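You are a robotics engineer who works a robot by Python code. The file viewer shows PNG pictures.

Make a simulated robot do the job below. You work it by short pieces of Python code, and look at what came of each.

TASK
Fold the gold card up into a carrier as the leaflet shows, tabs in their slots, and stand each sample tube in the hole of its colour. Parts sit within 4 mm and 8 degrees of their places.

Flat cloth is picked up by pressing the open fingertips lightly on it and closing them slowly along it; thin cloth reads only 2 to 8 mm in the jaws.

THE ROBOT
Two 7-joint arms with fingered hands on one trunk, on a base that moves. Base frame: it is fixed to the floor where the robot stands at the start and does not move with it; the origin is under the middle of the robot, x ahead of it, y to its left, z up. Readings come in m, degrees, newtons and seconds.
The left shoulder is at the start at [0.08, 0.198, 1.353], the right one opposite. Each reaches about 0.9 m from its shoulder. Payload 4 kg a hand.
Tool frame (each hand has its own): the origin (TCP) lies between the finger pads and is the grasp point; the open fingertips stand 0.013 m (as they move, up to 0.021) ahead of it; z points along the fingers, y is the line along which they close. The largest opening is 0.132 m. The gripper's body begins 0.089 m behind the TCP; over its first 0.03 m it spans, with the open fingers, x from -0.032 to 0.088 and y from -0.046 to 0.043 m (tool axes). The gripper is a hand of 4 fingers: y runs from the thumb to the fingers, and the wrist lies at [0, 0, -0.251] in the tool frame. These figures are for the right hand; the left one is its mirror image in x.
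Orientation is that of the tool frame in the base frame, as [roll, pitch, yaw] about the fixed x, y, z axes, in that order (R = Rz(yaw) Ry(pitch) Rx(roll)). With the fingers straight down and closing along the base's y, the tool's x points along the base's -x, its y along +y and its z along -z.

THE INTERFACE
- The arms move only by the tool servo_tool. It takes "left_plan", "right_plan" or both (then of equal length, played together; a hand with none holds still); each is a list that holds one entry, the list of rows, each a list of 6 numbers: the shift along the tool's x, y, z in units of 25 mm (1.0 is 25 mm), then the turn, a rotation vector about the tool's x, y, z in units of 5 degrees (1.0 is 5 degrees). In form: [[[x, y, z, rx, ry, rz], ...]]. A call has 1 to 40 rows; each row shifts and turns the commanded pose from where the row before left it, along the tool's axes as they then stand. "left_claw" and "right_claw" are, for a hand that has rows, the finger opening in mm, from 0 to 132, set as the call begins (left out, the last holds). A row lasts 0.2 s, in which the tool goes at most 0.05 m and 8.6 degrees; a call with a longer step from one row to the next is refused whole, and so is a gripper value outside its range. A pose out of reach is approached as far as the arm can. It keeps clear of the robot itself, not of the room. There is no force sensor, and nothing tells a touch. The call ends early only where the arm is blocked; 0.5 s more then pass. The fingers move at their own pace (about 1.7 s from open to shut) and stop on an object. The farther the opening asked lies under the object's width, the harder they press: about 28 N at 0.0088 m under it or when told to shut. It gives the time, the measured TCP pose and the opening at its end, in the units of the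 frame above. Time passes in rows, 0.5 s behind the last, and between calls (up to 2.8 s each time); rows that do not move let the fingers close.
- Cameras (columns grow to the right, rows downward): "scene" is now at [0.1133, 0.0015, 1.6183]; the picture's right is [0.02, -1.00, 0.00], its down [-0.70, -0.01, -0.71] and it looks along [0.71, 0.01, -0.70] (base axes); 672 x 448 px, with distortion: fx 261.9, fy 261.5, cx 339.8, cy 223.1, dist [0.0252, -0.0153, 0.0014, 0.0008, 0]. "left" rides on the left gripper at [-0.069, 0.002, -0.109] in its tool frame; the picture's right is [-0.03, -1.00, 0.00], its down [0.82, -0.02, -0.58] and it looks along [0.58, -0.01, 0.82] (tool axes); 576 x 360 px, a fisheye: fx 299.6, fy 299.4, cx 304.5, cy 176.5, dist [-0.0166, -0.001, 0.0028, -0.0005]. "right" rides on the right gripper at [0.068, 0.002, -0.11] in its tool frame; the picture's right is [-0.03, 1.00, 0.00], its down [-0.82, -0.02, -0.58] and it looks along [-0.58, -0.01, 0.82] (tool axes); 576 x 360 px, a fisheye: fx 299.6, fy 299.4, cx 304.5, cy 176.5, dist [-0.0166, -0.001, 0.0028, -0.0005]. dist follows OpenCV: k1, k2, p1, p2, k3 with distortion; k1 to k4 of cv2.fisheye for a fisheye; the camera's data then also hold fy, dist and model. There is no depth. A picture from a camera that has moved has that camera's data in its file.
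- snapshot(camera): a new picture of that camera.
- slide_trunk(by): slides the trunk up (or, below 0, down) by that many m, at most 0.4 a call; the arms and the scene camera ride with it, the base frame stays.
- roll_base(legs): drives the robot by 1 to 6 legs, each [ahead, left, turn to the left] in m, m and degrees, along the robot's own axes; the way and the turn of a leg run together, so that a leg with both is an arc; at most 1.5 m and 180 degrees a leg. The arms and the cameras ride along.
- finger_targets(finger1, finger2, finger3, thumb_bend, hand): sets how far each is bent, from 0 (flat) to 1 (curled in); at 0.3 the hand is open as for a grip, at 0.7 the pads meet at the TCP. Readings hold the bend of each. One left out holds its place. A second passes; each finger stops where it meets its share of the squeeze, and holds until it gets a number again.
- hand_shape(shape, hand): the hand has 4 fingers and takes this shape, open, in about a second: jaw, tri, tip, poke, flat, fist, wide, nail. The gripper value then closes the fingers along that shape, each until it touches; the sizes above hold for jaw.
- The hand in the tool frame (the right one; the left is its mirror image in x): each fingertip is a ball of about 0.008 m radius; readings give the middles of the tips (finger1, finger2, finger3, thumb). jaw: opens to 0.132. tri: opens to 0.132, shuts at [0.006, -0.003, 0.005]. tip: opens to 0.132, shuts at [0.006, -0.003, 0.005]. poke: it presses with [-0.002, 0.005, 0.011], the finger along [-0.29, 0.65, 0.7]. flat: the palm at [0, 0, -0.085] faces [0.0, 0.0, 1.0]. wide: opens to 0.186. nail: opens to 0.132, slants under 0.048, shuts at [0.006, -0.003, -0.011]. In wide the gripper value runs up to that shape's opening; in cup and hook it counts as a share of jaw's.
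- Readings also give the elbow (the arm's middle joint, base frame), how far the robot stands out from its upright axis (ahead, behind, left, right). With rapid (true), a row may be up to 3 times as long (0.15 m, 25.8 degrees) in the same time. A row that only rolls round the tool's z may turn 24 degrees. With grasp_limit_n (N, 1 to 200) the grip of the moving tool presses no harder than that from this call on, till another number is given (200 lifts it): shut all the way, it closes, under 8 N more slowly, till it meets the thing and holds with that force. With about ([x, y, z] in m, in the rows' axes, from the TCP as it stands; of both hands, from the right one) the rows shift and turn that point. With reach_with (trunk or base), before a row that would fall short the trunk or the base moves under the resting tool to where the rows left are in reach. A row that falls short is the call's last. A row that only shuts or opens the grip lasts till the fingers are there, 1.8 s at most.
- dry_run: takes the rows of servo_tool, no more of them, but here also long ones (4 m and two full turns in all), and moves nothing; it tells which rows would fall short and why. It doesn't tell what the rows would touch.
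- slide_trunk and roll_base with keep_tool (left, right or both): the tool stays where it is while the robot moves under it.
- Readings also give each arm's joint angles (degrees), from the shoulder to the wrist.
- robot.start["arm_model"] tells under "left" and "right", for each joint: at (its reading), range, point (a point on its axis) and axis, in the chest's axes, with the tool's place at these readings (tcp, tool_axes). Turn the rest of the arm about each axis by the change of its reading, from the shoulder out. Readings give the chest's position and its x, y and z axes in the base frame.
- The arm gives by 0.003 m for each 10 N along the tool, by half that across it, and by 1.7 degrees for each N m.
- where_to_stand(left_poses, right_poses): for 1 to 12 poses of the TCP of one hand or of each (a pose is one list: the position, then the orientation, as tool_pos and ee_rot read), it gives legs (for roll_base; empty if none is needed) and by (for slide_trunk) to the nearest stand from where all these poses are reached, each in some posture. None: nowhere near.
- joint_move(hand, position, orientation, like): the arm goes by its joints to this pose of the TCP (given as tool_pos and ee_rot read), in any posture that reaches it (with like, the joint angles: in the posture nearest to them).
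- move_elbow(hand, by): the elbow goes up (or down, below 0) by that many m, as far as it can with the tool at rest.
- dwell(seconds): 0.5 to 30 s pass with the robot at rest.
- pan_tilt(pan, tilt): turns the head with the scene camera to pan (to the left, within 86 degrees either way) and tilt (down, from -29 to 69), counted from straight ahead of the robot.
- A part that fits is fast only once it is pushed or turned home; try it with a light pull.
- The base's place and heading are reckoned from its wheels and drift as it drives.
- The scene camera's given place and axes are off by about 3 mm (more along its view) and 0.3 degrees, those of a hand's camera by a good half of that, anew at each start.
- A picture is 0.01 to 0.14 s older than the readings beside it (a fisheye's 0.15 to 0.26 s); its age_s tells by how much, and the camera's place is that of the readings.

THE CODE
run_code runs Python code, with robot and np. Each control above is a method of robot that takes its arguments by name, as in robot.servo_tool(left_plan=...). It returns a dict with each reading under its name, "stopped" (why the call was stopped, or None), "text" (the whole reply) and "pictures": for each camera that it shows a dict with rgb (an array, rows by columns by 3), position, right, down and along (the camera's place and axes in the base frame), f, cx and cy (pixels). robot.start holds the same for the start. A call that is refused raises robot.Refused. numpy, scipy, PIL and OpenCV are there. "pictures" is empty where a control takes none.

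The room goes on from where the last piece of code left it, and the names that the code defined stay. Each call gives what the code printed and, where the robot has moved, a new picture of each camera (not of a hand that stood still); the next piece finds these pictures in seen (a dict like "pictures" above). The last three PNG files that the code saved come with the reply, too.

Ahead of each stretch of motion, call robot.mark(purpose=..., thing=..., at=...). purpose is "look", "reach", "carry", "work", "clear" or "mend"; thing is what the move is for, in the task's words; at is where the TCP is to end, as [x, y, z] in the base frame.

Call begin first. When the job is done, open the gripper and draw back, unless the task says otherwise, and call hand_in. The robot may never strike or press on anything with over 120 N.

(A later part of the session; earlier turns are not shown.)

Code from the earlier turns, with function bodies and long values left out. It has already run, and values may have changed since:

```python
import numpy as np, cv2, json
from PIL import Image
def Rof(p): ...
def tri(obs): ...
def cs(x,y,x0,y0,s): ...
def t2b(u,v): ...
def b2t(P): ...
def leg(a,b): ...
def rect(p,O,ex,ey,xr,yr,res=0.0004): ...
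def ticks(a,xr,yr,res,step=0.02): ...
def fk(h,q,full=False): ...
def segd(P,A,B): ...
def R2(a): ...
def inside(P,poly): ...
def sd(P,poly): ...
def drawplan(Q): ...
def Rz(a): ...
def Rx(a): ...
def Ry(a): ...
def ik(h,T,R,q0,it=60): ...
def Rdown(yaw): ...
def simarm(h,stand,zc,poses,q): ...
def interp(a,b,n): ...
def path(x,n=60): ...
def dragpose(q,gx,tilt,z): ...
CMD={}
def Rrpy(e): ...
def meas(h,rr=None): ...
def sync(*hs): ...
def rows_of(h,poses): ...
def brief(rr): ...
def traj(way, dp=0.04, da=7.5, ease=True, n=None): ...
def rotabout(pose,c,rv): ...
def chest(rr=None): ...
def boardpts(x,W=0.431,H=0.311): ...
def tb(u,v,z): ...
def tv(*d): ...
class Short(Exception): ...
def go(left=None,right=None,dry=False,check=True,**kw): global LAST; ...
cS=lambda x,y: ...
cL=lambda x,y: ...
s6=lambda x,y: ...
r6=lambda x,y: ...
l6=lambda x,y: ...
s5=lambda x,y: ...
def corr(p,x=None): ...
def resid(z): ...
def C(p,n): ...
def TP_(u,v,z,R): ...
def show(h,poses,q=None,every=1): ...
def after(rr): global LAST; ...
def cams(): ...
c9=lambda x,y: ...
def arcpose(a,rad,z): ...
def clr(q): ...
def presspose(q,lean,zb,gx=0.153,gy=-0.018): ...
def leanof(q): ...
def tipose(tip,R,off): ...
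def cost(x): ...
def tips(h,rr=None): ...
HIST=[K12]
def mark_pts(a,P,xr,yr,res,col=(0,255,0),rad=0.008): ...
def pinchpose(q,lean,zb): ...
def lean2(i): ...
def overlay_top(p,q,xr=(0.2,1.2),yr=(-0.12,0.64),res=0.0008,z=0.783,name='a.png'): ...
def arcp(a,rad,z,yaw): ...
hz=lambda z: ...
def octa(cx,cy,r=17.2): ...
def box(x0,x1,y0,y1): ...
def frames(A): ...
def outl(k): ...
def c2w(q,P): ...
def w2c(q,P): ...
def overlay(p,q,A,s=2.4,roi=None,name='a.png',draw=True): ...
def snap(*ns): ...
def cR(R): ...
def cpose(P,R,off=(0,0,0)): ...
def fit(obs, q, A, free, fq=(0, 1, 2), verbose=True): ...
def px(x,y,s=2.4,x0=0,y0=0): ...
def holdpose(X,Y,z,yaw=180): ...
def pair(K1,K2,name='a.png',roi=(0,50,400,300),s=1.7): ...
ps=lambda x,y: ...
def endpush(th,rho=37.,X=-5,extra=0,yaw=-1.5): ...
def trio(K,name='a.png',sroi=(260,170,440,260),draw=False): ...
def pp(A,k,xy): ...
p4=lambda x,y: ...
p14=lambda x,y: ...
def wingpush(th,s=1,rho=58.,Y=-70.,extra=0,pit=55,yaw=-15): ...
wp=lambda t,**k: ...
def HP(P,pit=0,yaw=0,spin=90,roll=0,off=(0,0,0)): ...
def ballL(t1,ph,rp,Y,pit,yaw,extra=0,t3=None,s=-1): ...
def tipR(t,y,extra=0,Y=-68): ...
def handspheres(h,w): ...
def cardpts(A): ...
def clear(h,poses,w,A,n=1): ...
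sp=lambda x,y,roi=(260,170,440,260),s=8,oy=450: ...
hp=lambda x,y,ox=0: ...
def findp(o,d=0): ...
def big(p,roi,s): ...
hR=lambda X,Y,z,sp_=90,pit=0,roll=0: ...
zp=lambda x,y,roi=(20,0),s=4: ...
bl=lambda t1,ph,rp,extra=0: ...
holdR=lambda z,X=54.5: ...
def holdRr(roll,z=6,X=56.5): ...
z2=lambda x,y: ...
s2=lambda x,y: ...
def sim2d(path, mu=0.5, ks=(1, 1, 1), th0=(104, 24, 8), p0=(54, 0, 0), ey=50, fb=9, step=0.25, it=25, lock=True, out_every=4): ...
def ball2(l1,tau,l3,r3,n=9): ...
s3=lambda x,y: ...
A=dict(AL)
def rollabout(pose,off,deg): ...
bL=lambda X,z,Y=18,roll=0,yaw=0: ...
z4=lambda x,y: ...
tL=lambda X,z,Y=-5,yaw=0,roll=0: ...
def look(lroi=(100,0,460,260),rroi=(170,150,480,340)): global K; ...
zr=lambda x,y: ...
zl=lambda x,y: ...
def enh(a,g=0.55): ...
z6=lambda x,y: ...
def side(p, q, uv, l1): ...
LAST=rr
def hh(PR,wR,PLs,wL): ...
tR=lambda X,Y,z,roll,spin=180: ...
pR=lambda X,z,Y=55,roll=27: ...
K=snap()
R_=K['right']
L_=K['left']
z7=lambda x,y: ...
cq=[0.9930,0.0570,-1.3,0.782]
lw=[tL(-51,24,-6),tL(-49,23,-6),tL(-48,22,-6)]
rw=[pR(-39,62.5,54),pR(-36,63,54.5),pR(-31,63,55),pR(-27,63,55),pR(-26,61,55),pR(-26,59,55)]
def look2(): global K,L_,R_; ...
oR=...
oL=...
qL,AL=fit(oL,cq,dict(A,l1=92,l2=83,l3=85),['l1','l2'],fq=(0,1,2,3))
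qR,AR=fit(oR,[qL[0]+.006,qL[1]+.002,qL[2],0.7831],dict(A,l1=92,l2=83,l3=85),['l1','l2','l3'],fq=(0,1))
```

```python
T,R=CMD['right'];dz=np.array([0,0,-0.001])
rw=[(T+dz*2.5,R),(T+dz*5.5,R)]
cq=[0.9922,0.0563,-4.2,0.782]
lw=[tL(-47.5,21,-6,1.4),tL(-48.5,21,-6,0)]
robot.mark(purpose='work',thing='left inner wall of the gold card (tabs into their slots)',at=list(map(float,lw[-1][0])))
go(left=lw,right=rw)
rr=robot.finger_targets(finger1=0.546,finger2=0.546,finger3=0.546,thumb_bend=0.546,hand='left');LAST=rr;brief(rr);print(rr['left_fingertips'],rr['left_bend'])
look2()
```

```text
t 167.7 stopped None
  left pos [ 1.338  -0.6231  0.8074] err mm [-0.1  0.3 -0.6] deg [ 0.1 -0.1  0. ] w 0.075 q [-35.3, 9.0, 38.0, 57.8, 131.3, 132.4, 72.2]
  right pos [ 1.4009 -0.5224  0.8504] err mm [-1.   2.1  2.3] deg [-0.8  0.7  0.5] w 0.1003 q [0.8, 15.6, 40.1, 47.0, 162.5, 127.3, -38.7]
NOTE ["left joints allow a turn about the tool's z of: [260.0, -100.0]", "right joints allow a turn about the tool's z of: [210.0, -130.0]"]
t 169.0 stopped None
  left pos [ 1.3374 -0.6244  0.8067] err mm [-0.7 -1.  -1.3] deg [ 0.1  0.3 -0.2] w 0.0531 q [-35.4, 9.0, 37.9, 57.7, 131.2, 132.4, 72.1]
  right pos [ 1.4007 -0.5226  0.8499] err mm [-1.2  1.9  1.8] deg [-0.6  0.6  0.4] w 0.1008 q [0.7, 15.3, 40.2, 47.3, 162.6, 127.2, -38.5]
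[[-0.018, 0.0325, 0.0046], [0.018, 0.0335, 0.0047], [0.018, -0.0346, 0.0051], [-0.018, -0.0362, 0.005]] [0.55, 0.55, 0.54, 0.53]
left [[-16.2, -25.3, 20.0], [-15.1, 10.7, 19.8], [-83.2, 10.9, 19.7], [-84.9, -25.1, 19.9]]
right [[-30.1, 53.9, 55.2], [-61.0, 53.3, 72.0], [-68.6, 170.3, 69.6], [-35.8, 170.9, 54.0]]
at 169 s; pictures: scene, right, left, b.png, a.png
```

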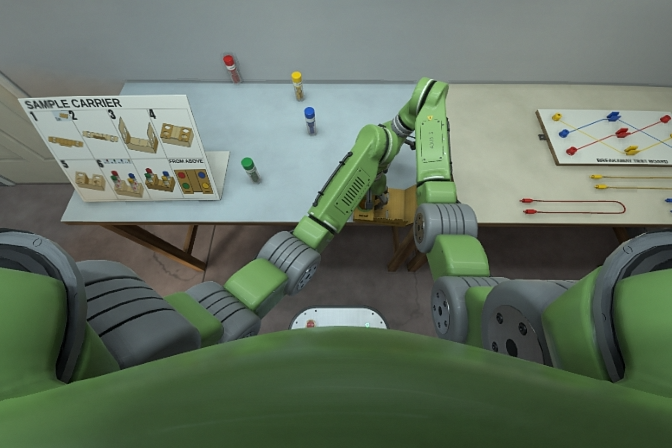

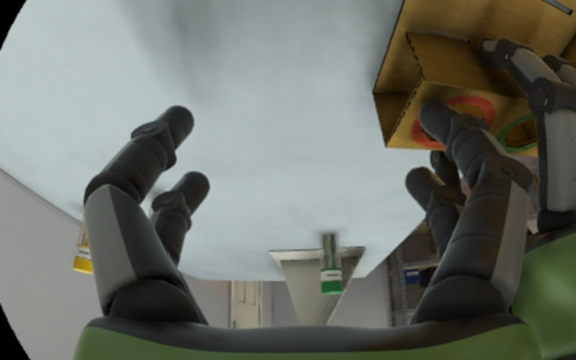

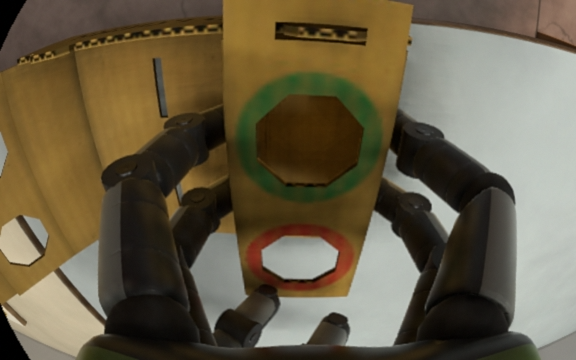

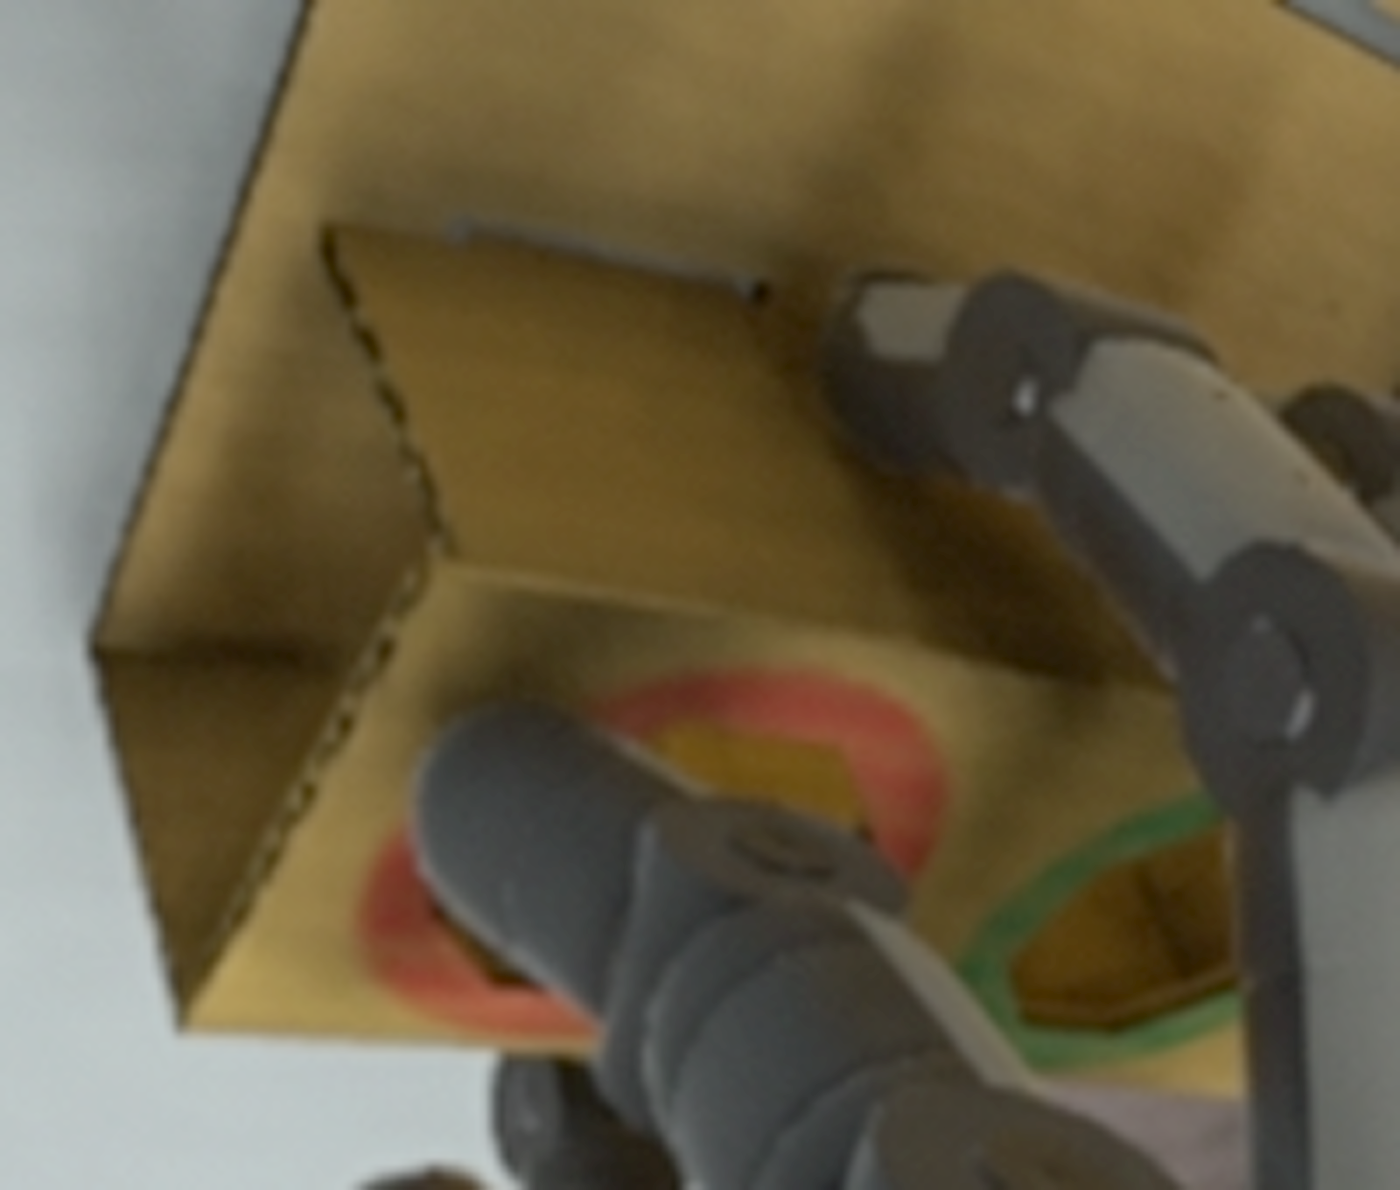

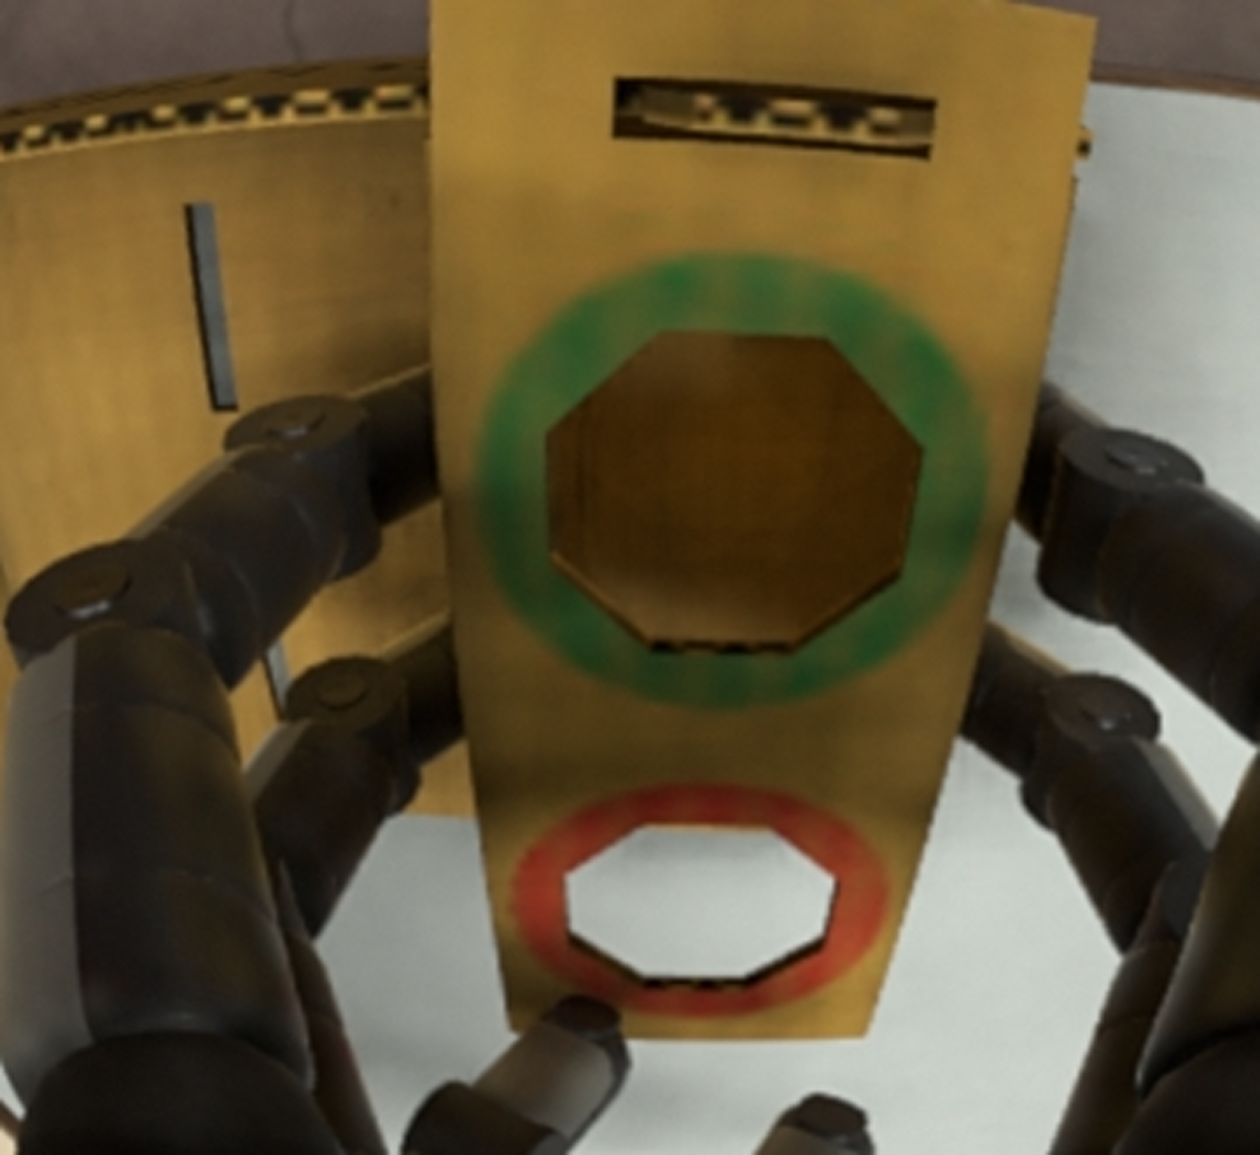

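```python
oR=[(R_,'base',(-77,63.5),z7(92,648)),(R_,'l1',(44.3,63.5,-1),z7(180,1028)),(R_,'l2',(53.7,63.5,-1),z7(432,560)),(R_,'l3',(43.5,57,0),z7(326,231)),(R_,'base',(-21.8,46.5,1),z7(457,213)),(R_,'base',(-21.8,15.5,1),z7(768,279))]
qR,AR=fit(oR,[cq[0]+.005,cq[1]+.002,cq[2],0.7831],dict(A,l1=92,l2=87,l3=92),['l1','l2','l3'],fq=(0,1,2))
print('tau',180-AR['l1']-AR['l2'],pp(AR,'l3',[(0,0),(46.5,0)]).round(1).tolist())
oL=[(L_,'l2',(13.5,-67.5,-1),zl(937,100)),(L_,'l2',(13.5,-62.5,-1),zl(930,159)),(L_,'l2',(39.5,-67.5,-1),zl(615,76)),(L_,'l2',(39.5,-62.5,-1),zl(613,137)),(L_,'base',(24,-46.5,1),zl(198,204)),(L_,'base',(24,-15.5,1),zl(225,408)),(L_,'l2',(53.7,63.5,-1),zl(510,1029)),(L_,'l2',(0,63.5,-1),zl(866,1035)),(L_,'e',(43,-77),zl(1088,143)),(L_,'l2',(0,-77,-1),zl(1096,20))]
qL,AL=fit(oL,cq,dict(A,l1=92,l2=87,l3=92),['l1','l2'],fq=(0,1,2,3));print('tau',180-AL['l1']-AL['l2'])
a=enh(big(R_,(395,15,495,75),14),.6);Image.fromarray(a).save('a.png')
overlay(dict(R_,rgb=enh(R_['rgb'],.6)),qR,AR,s=14,roi=(395,15,495,75),name='b.png');0
```

```text
[ 0.9932  0.0547 -6.2745  0.7831] {'e': 89.0, 'r1': 55.3, 'r2': 10.6, 'r3': -12.2, 'l1': 93.8, 'l2': 85.8, 'l3': 97.3} res [[-0.1, -0.2], [0.2, -0.3], [-0.1, 0.2], [-0.3, -0.1], [-0.1, -0.1], [0.5, 0.5]]
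tau 0.4112762721155434 [[-20.3, 0.0, 44.6], [-25.9, 0.0, -1.6]]
[ 0.9903  0.0537 -6.6911  0.7833] {'e': 89.0, 'r1': 55.3, 'r2': 10.6, 'r3': -12.2, 'l1': 92.1, 'l2': 85.6, 'l3': 92.0} res [[-0.4, 0.0], [-0.5, -0.6], [0.2, -0.4], [0.0, -0.9], [0.3, 0.9], [-0.2, 0.8], [0.7, 0.5], [-1.9, -1.3], [-0.2, 4.1], [1.7, -0.1]]
tau 2.348442519618416
at 169 s; pictures: a.png, b.png
```

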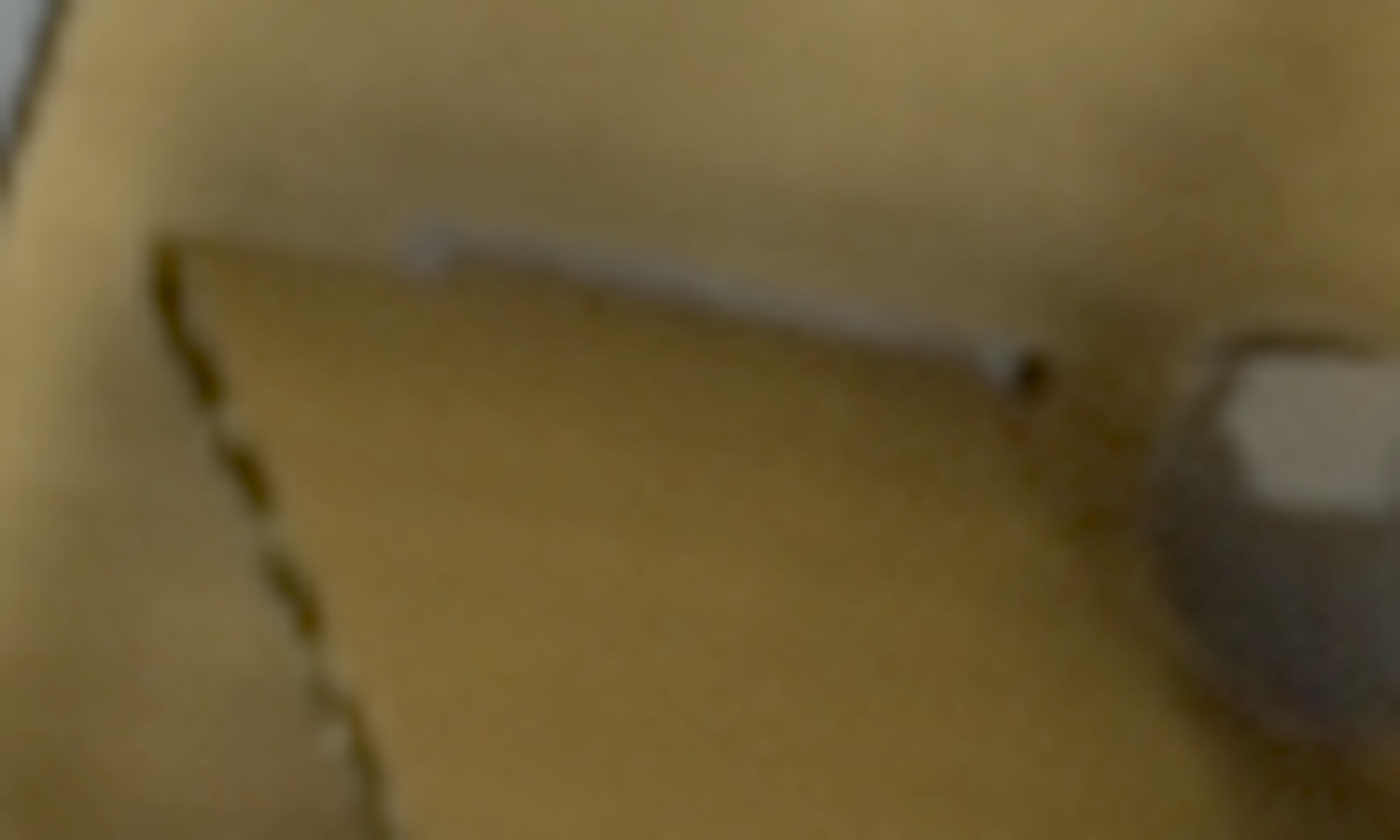

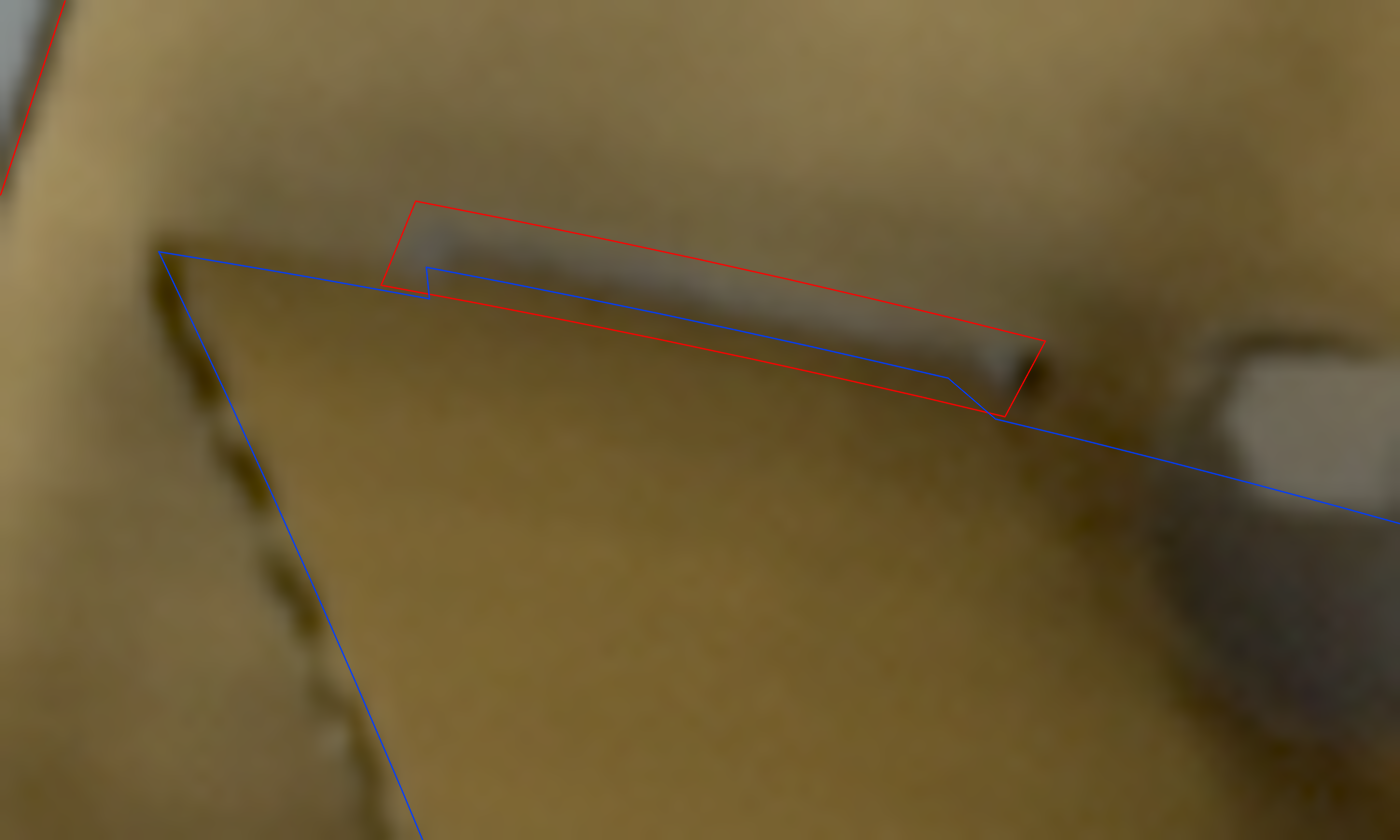

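```python
T,R=CMD['right']
go(right=[(T+dz*2.5,R),(T+dz*4.5,R)])
print(LAST['right_fingertips'])
look2()
Image.fromarray(enh(big(R_,(395,15,495,75),14),.6)).save('c.png')
```

```text
t 169.8 stopped None
  left pos [ 1.3372 -0.6243  0.8067] err mm [-0.9 -0.9 -1.3] deg [ 0.1  0.3 -0.2] w 0.0531 q [-35.4, 9.0, 37.8, 57.7, 131.2, 132.2, 72.2]
  right pos [ 1.3995 -0.5227  0.8504] err mm [-2.4  1.8  6.8] deg [-0.9  0.7  0.3] w 0.1006 q [0.8, 15.9, 39.7, 46.7, 162.6, 127.2, -38.5]
NOTE ["right joints allow a turn about the tool's z of: [210.0, -130.0]"]
[[0.0176, 0.059, 0.0048], [-0.0172, 0.0585, 0.0052], [-0.0177, -0.0588, 0.0063], [0.0186, -0.0577, 0.0052]]
left [[-15.8, -25.6, 20.0], [-15.0, 10.6, 19.4], [-83.4, 10.8, 19.7], [-85.1, -25.2, 19.9]]
right [[-30.9, 53.5, 57.3], [-62.0, 52.6, 72.8], [-69.6, 169.6, 69.7], [-36.8, 170.1, 54.1]]
at 170 s; pictures: scene, b.png, a.png, c.png
```

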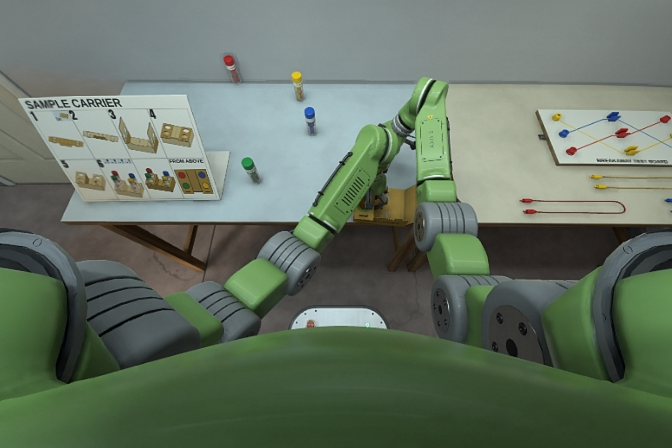

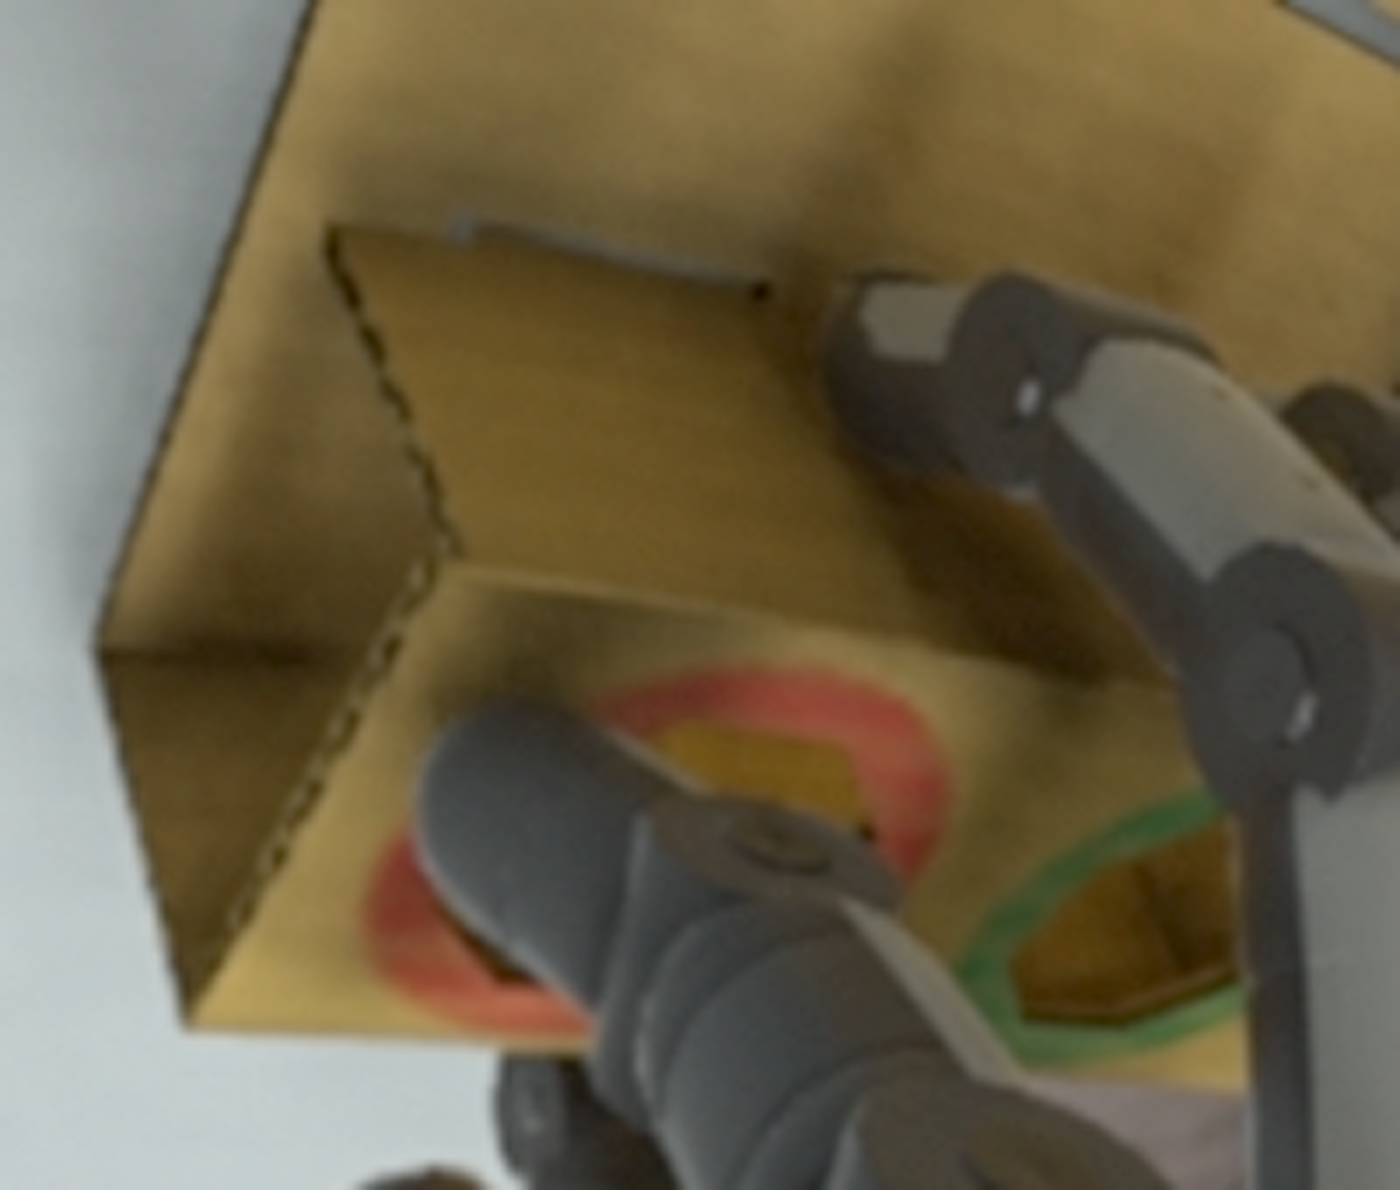

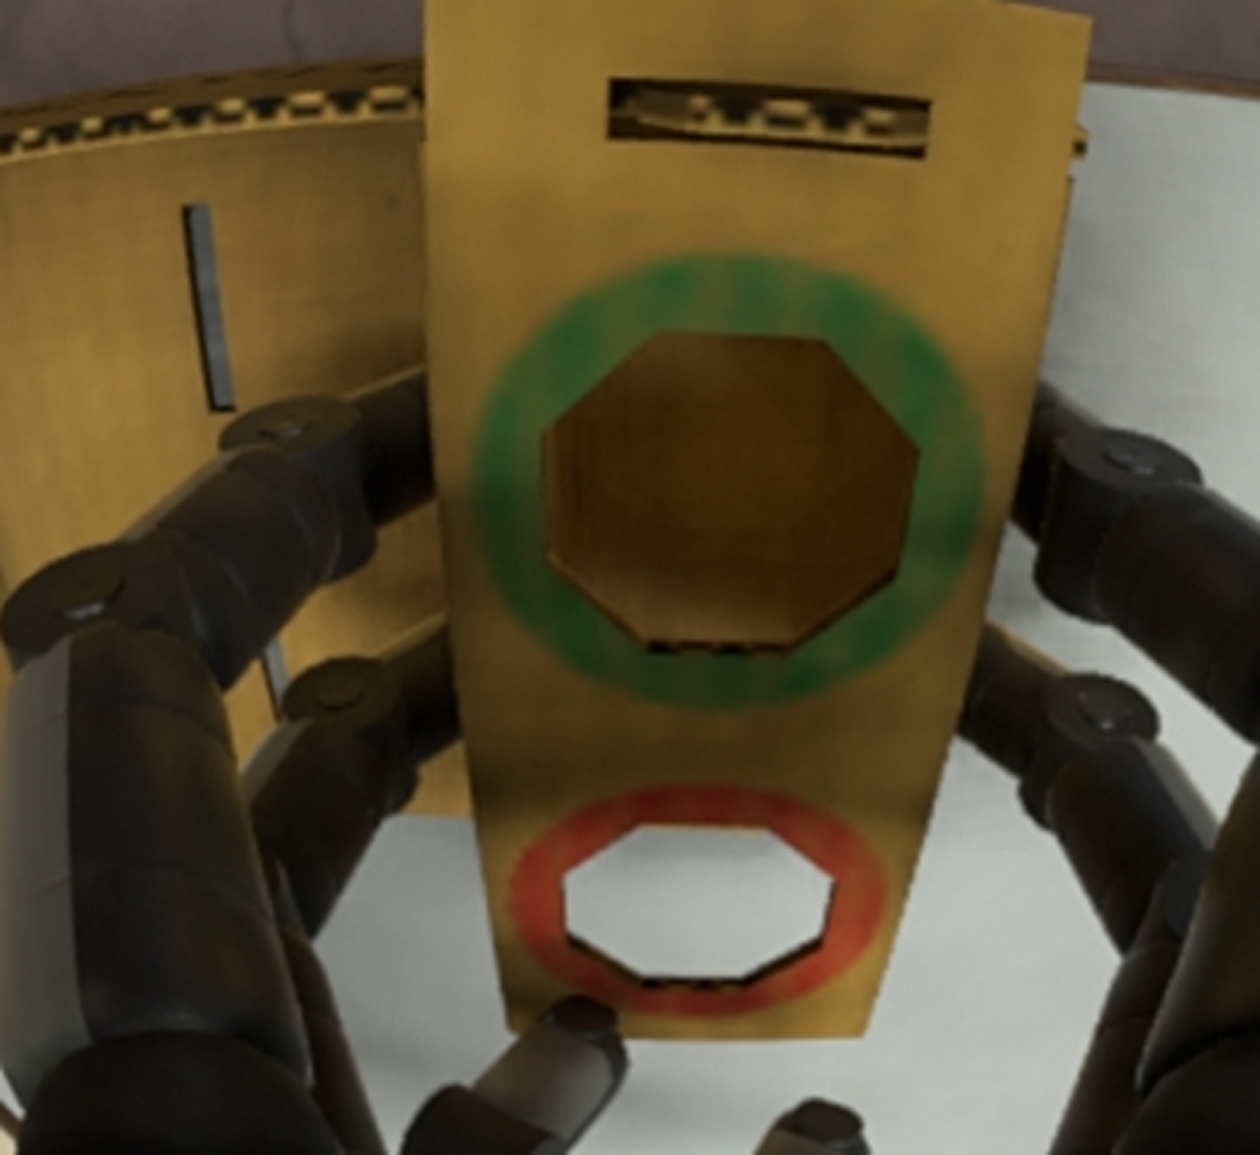

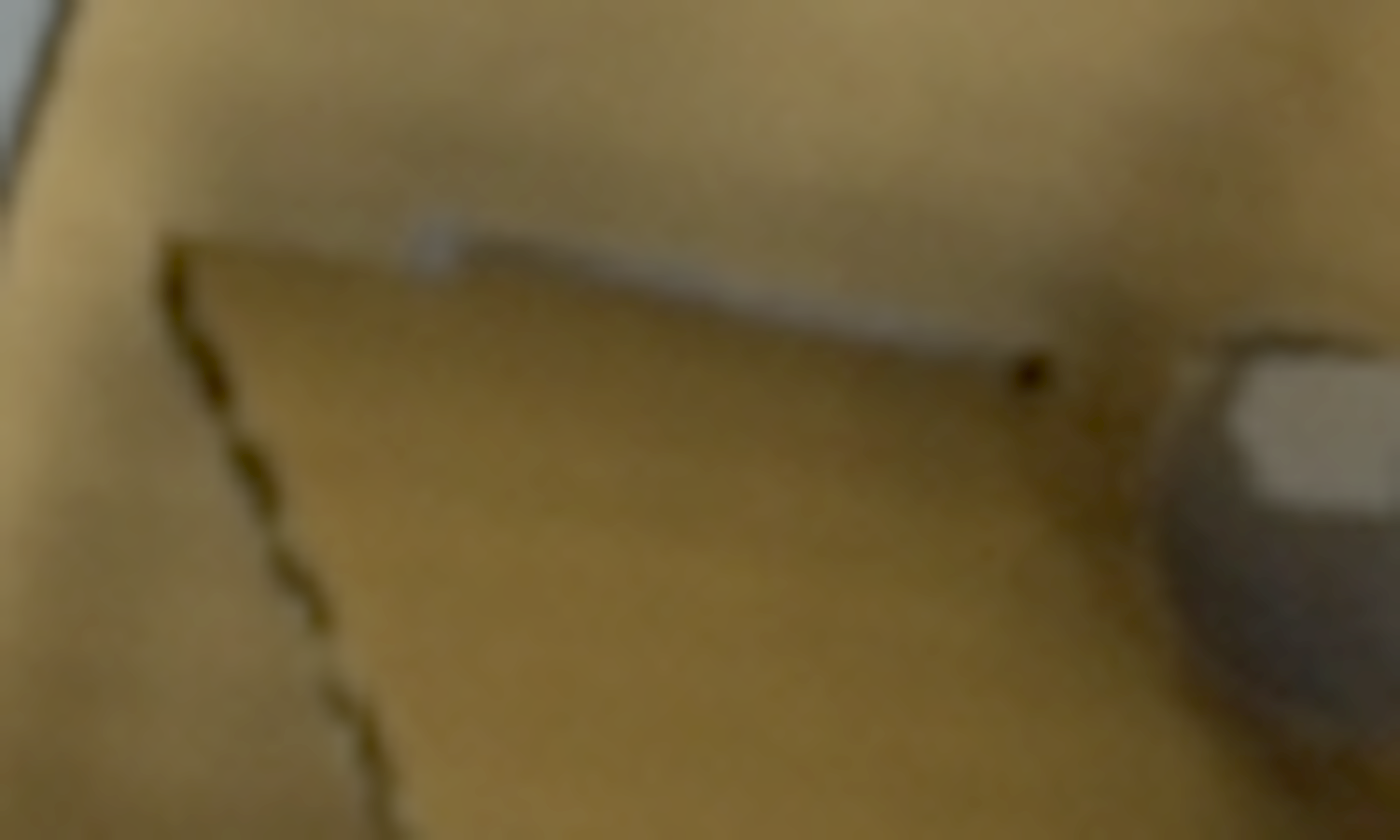

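```python
rr=robot.finger_targets(finger1=0.533,finger2=0.533,finger3=0.533,thumb_bend=0.533,hand='left');LAST=rr;brief(rr);print(rr['left_fingertips'],rr['left_bend'])
T,R=CMD['right']
go(right=[(T-dz*5,R),(T-dz*8.5,R),(T-dz*8.5,R),(T-dz*5,R),(T-dz*2,R),(T,R)])
print(LAST['right_fingertips'],LAST['left_fingertips'])
look2()
Image.fromarray(enh(big(R_,(395,15,495,75),14),.6)).save('c.png')
```

```text
t 170.9 stopped None
  left pos [ 1.3361 -0.6249  0.8066] err mm [-2.  -1.5 -1.4] deg [0.1 0.  0.1] w 0.058 q [-35.3, 8.9, 38.0, 57.9, 131.3, 132.4, 72.2]
  right pos [ 1.4003 -0.5239  0.8499] err mm [-1.6  0.6  6.3] deg [-1.   0.6  0.2] w 0.1001 q [0.8, 16.0, 39.6, 46.6, 162.6, 127.1, -38.5]
[[-0.019, 0.0362, 0.005], [0.0176, 0.0364, 0.0052], [0.0185, -0.0359, 0.0051], [-0.0177, -0.0363, 0.0051]] [0.53, 0.53, 0.53, 0.53]
t 172.6 stopped None
  left pos [ 1.3364 -0.6252  0.8065] err mm [-1.7 -1.8 -1.5] deg [0.1 0.1 0. ] w 0.0572 q [-35.3, 9.0, 37.9, 57.8, 131.3, 132.4, 72.2]
  right pos [ 1.4007 -0.5226  0.8499] err mm [-1.2  1.9  6.3] deg [-0.8  0.7  0.2] w 0.0995 q [0.7, 16.0, 39.5, 46.7, 162.8, 127.0, -38.4]
NOTE ["right joints allow a turn about the tool's z of: [210.0, -130.0]"]
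[[0.0181, 0.0583, 0.0041], [-0.0172, 0.0585, 0.0052], [-0.0177, -0.0588, 0.0063], [0.0186, -0.0577, 0.0052]] [[-0.019, 0.0362, 0.005], [0.0177, 0.0357, 0.0051], [0.0185, -0.0359, 0.0051], [-0.0176, -0.0359, 0.0046]]
left [[-12.9, -27.4, 19.4], [-13.4, 9.3, 19.3], [-85.0, 10.0, 19.5], [-85.0, -26.1, 20.0]]
right [[-29.3, 55.0, 57.1], [-61.2, 53.3, 72.2], [-68.5, 170.4, 69.3], [-35.7, 170.8, 53.7]]
at 173 s; pictures: scene, left, b.png, a.png, c.png
```

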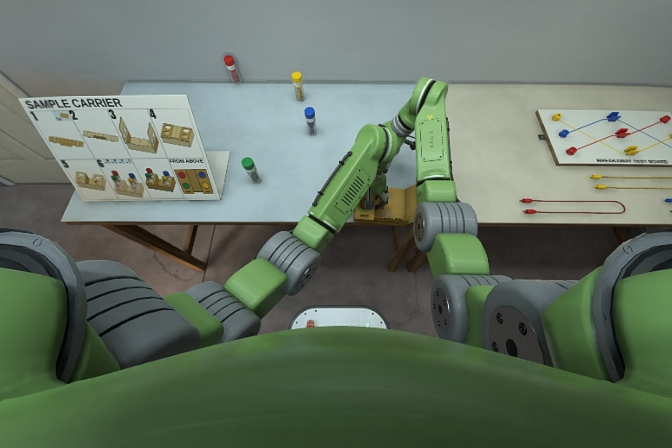

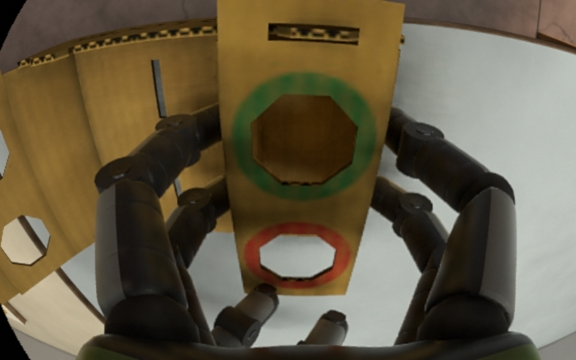

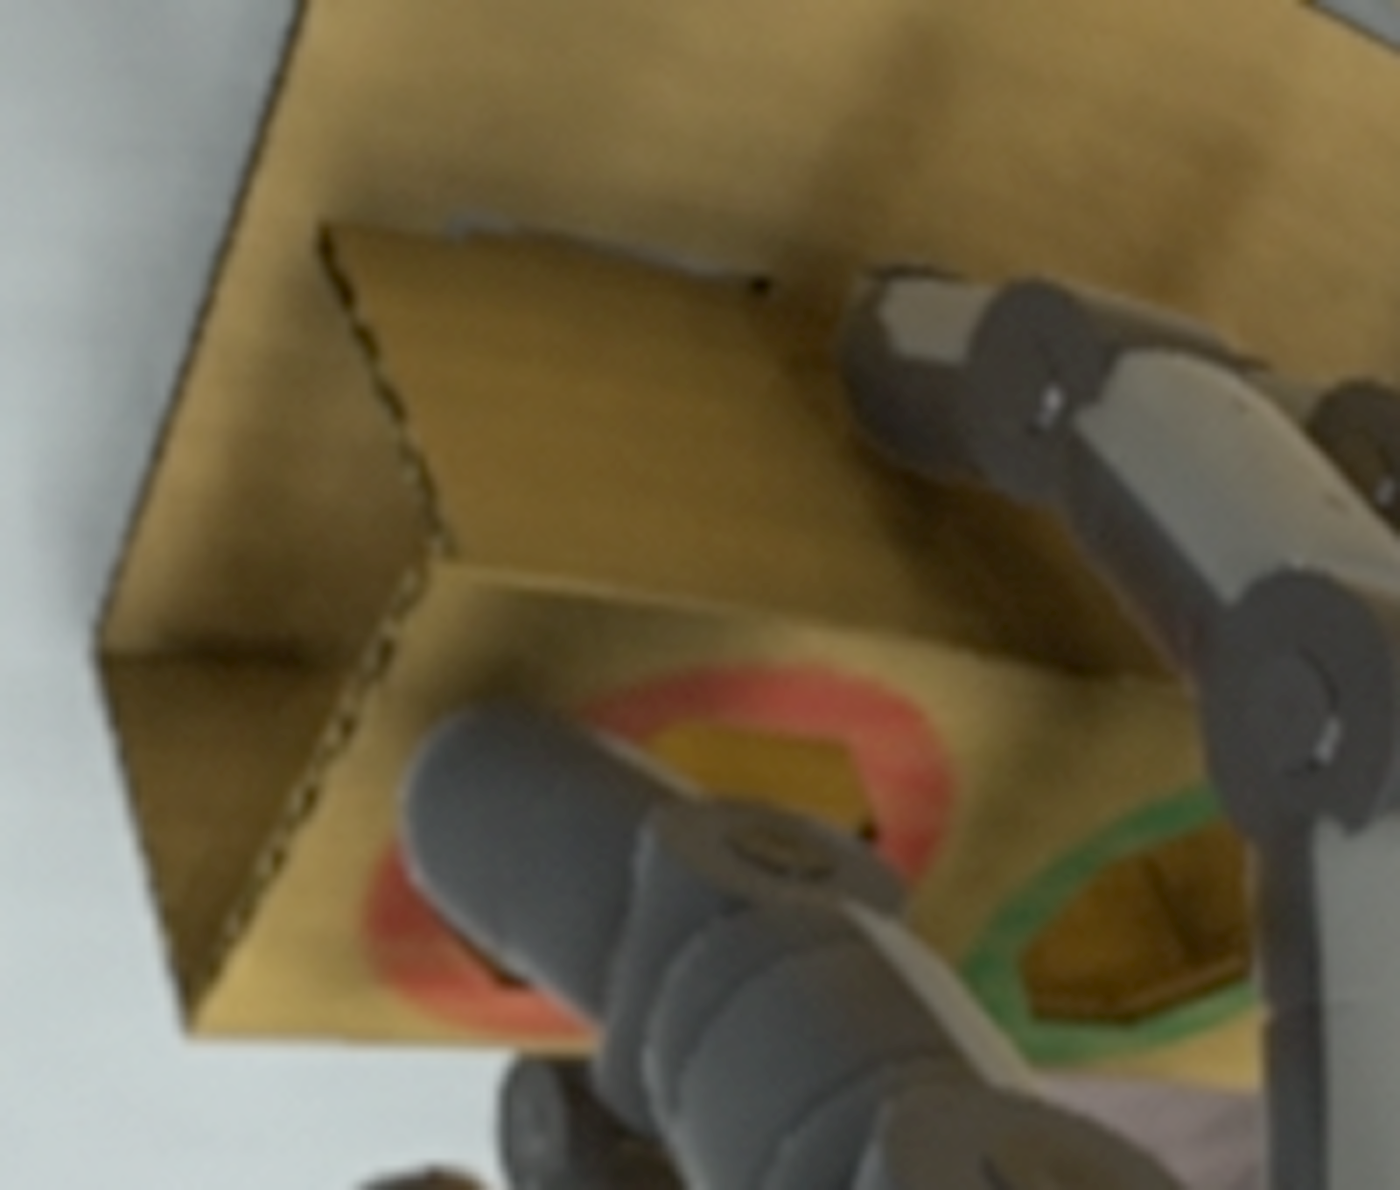

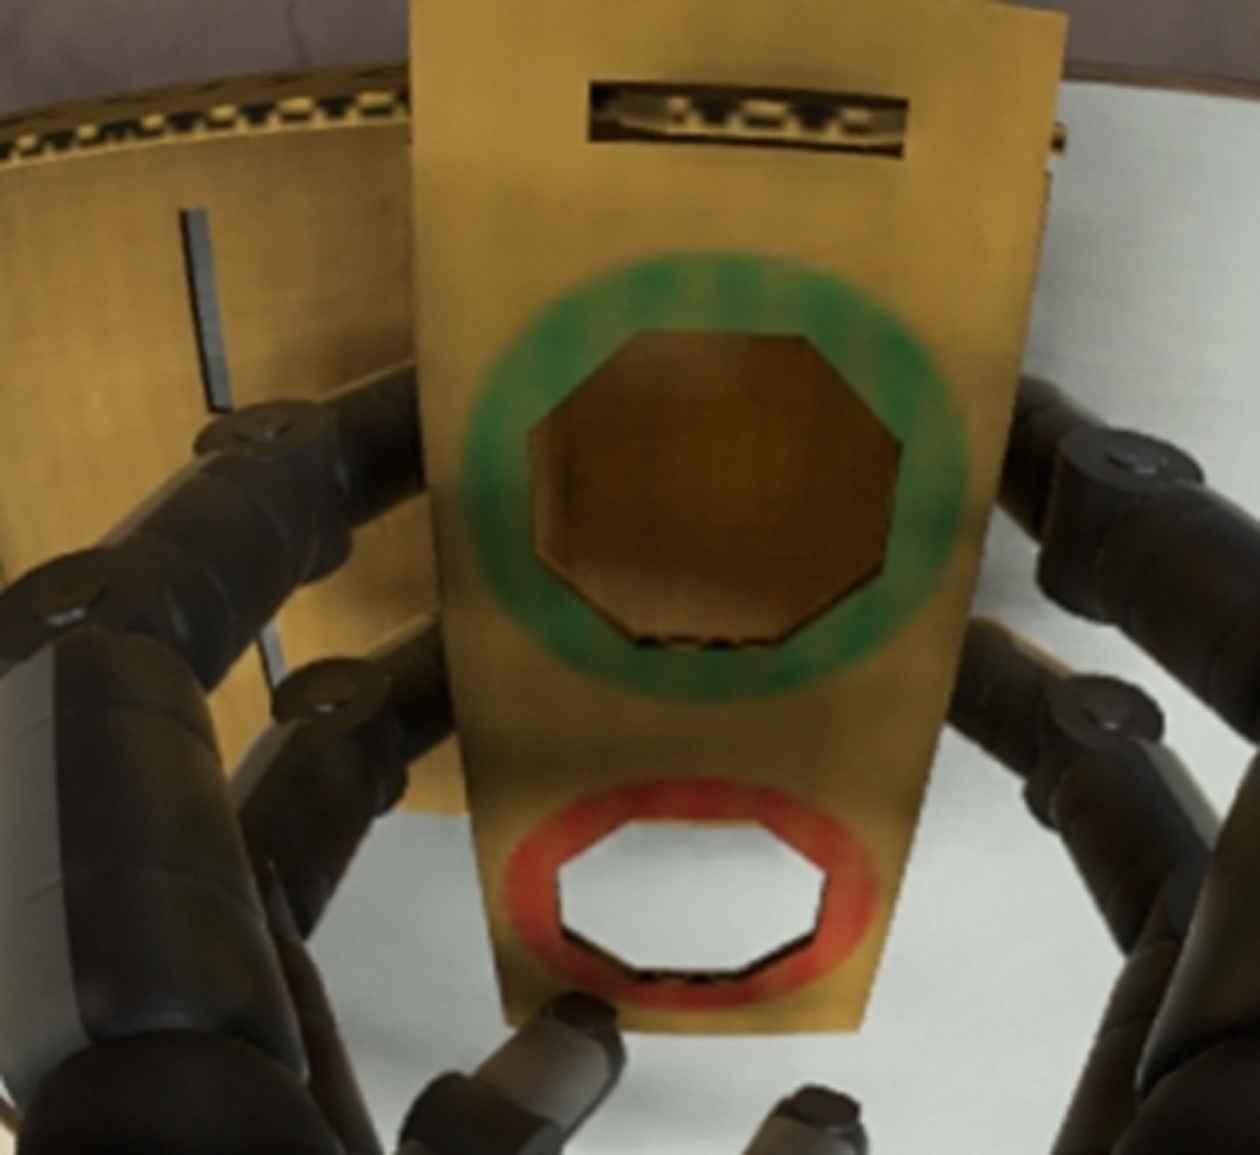

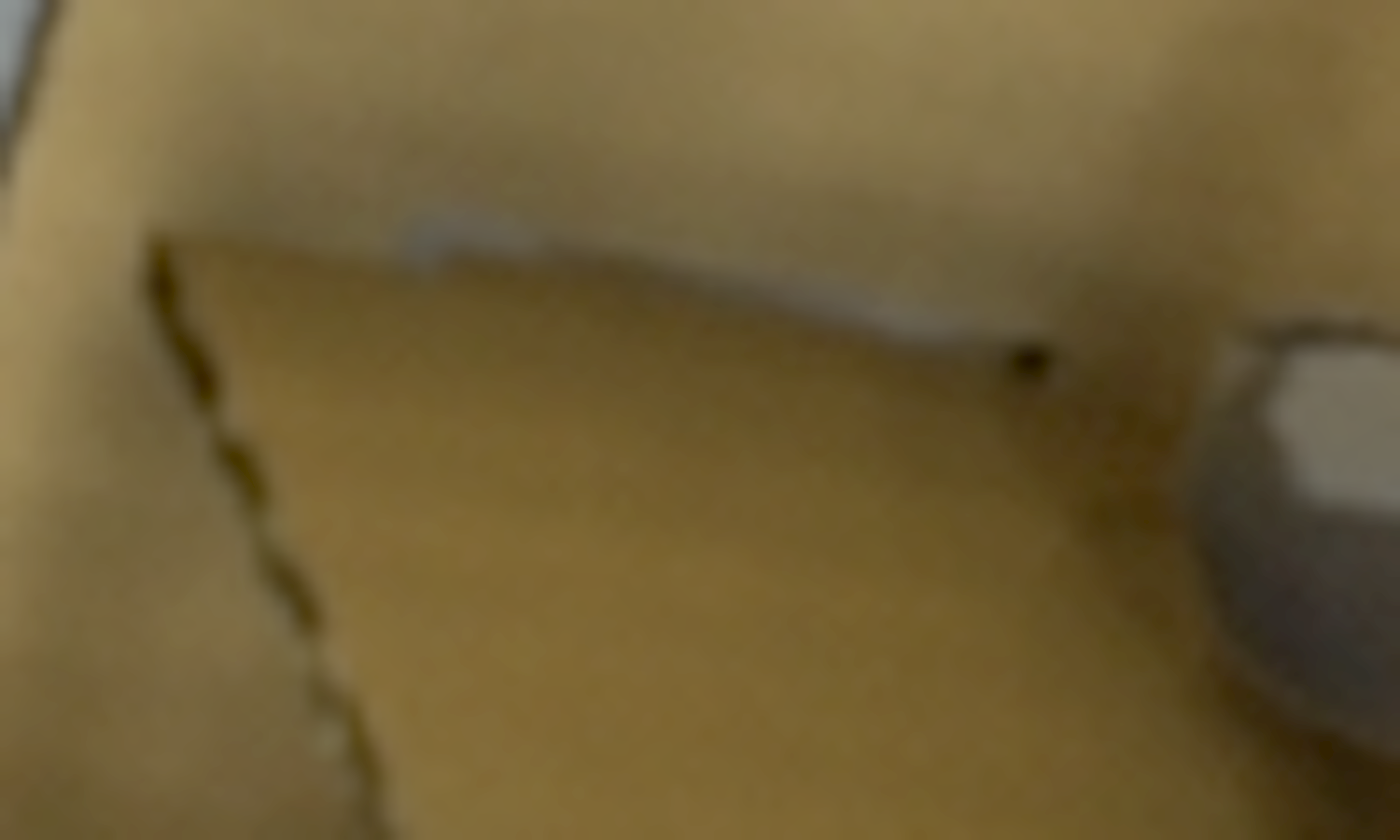

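```python
def sub(p,uv,w=3):
    g=cv2.cvtColor(cv2.resize(p['rgb'],None,fx=3,fy=3,interpolation=cv2.INTER_CUBIC),cv2.COLOR_RGB2GRAY).astype(np.float32)
    c=((np.array(uv,np.float32)+.5)*3-.5).reshape(-1,1,2).astype(np.float32)
    c=cv2.cornerSubPix(g,c,(w*3,w*3),(-1,-1),(3,40,0.01)).reshape(-1,2);return (c+.5)/3-.5
for i,k in enumerate(HIST[-16:]): print(len(HIST)-16+i,w2c(cq,np.array(k['left']['position'])).round(1) if 'left' in k else None)
old=[k for k in HIST[-16:] if 'left' in k]
Image.fromarray(np.hstack([big(old[2]['left'],(200,0,430,320),3),big(K['left'],(200,0,430,320),3)])).save('a.png')
```

```text
31 [-124.5  -86.   196.1]
32 [-89.  -83.4 204.5]
33 [-79.6 -84.1 182.8]
34 [-47.7 -80.7 149.4]
35 [-52.  -79.4 141.5]
36 [-48.5 -80.5 136.8]
37 [-50.7 -79.7 135. ]
38 [-49.9 -78.9 138.3]
39 [-50.6 -78.8 138.3]
40 [-49.3 -80.  138.2]
41 [-48.2 -79.1 137. ]
42 [-48.2 -79.1 137. ]
43 [-43.4 -77.3 134.6]
44 [-47.2 -77.1 134.1]
45 [-47.4 -77.3 134. ]
46 [-49.2 -76.3 133.5]
at 173 s; pictures: a.png
```

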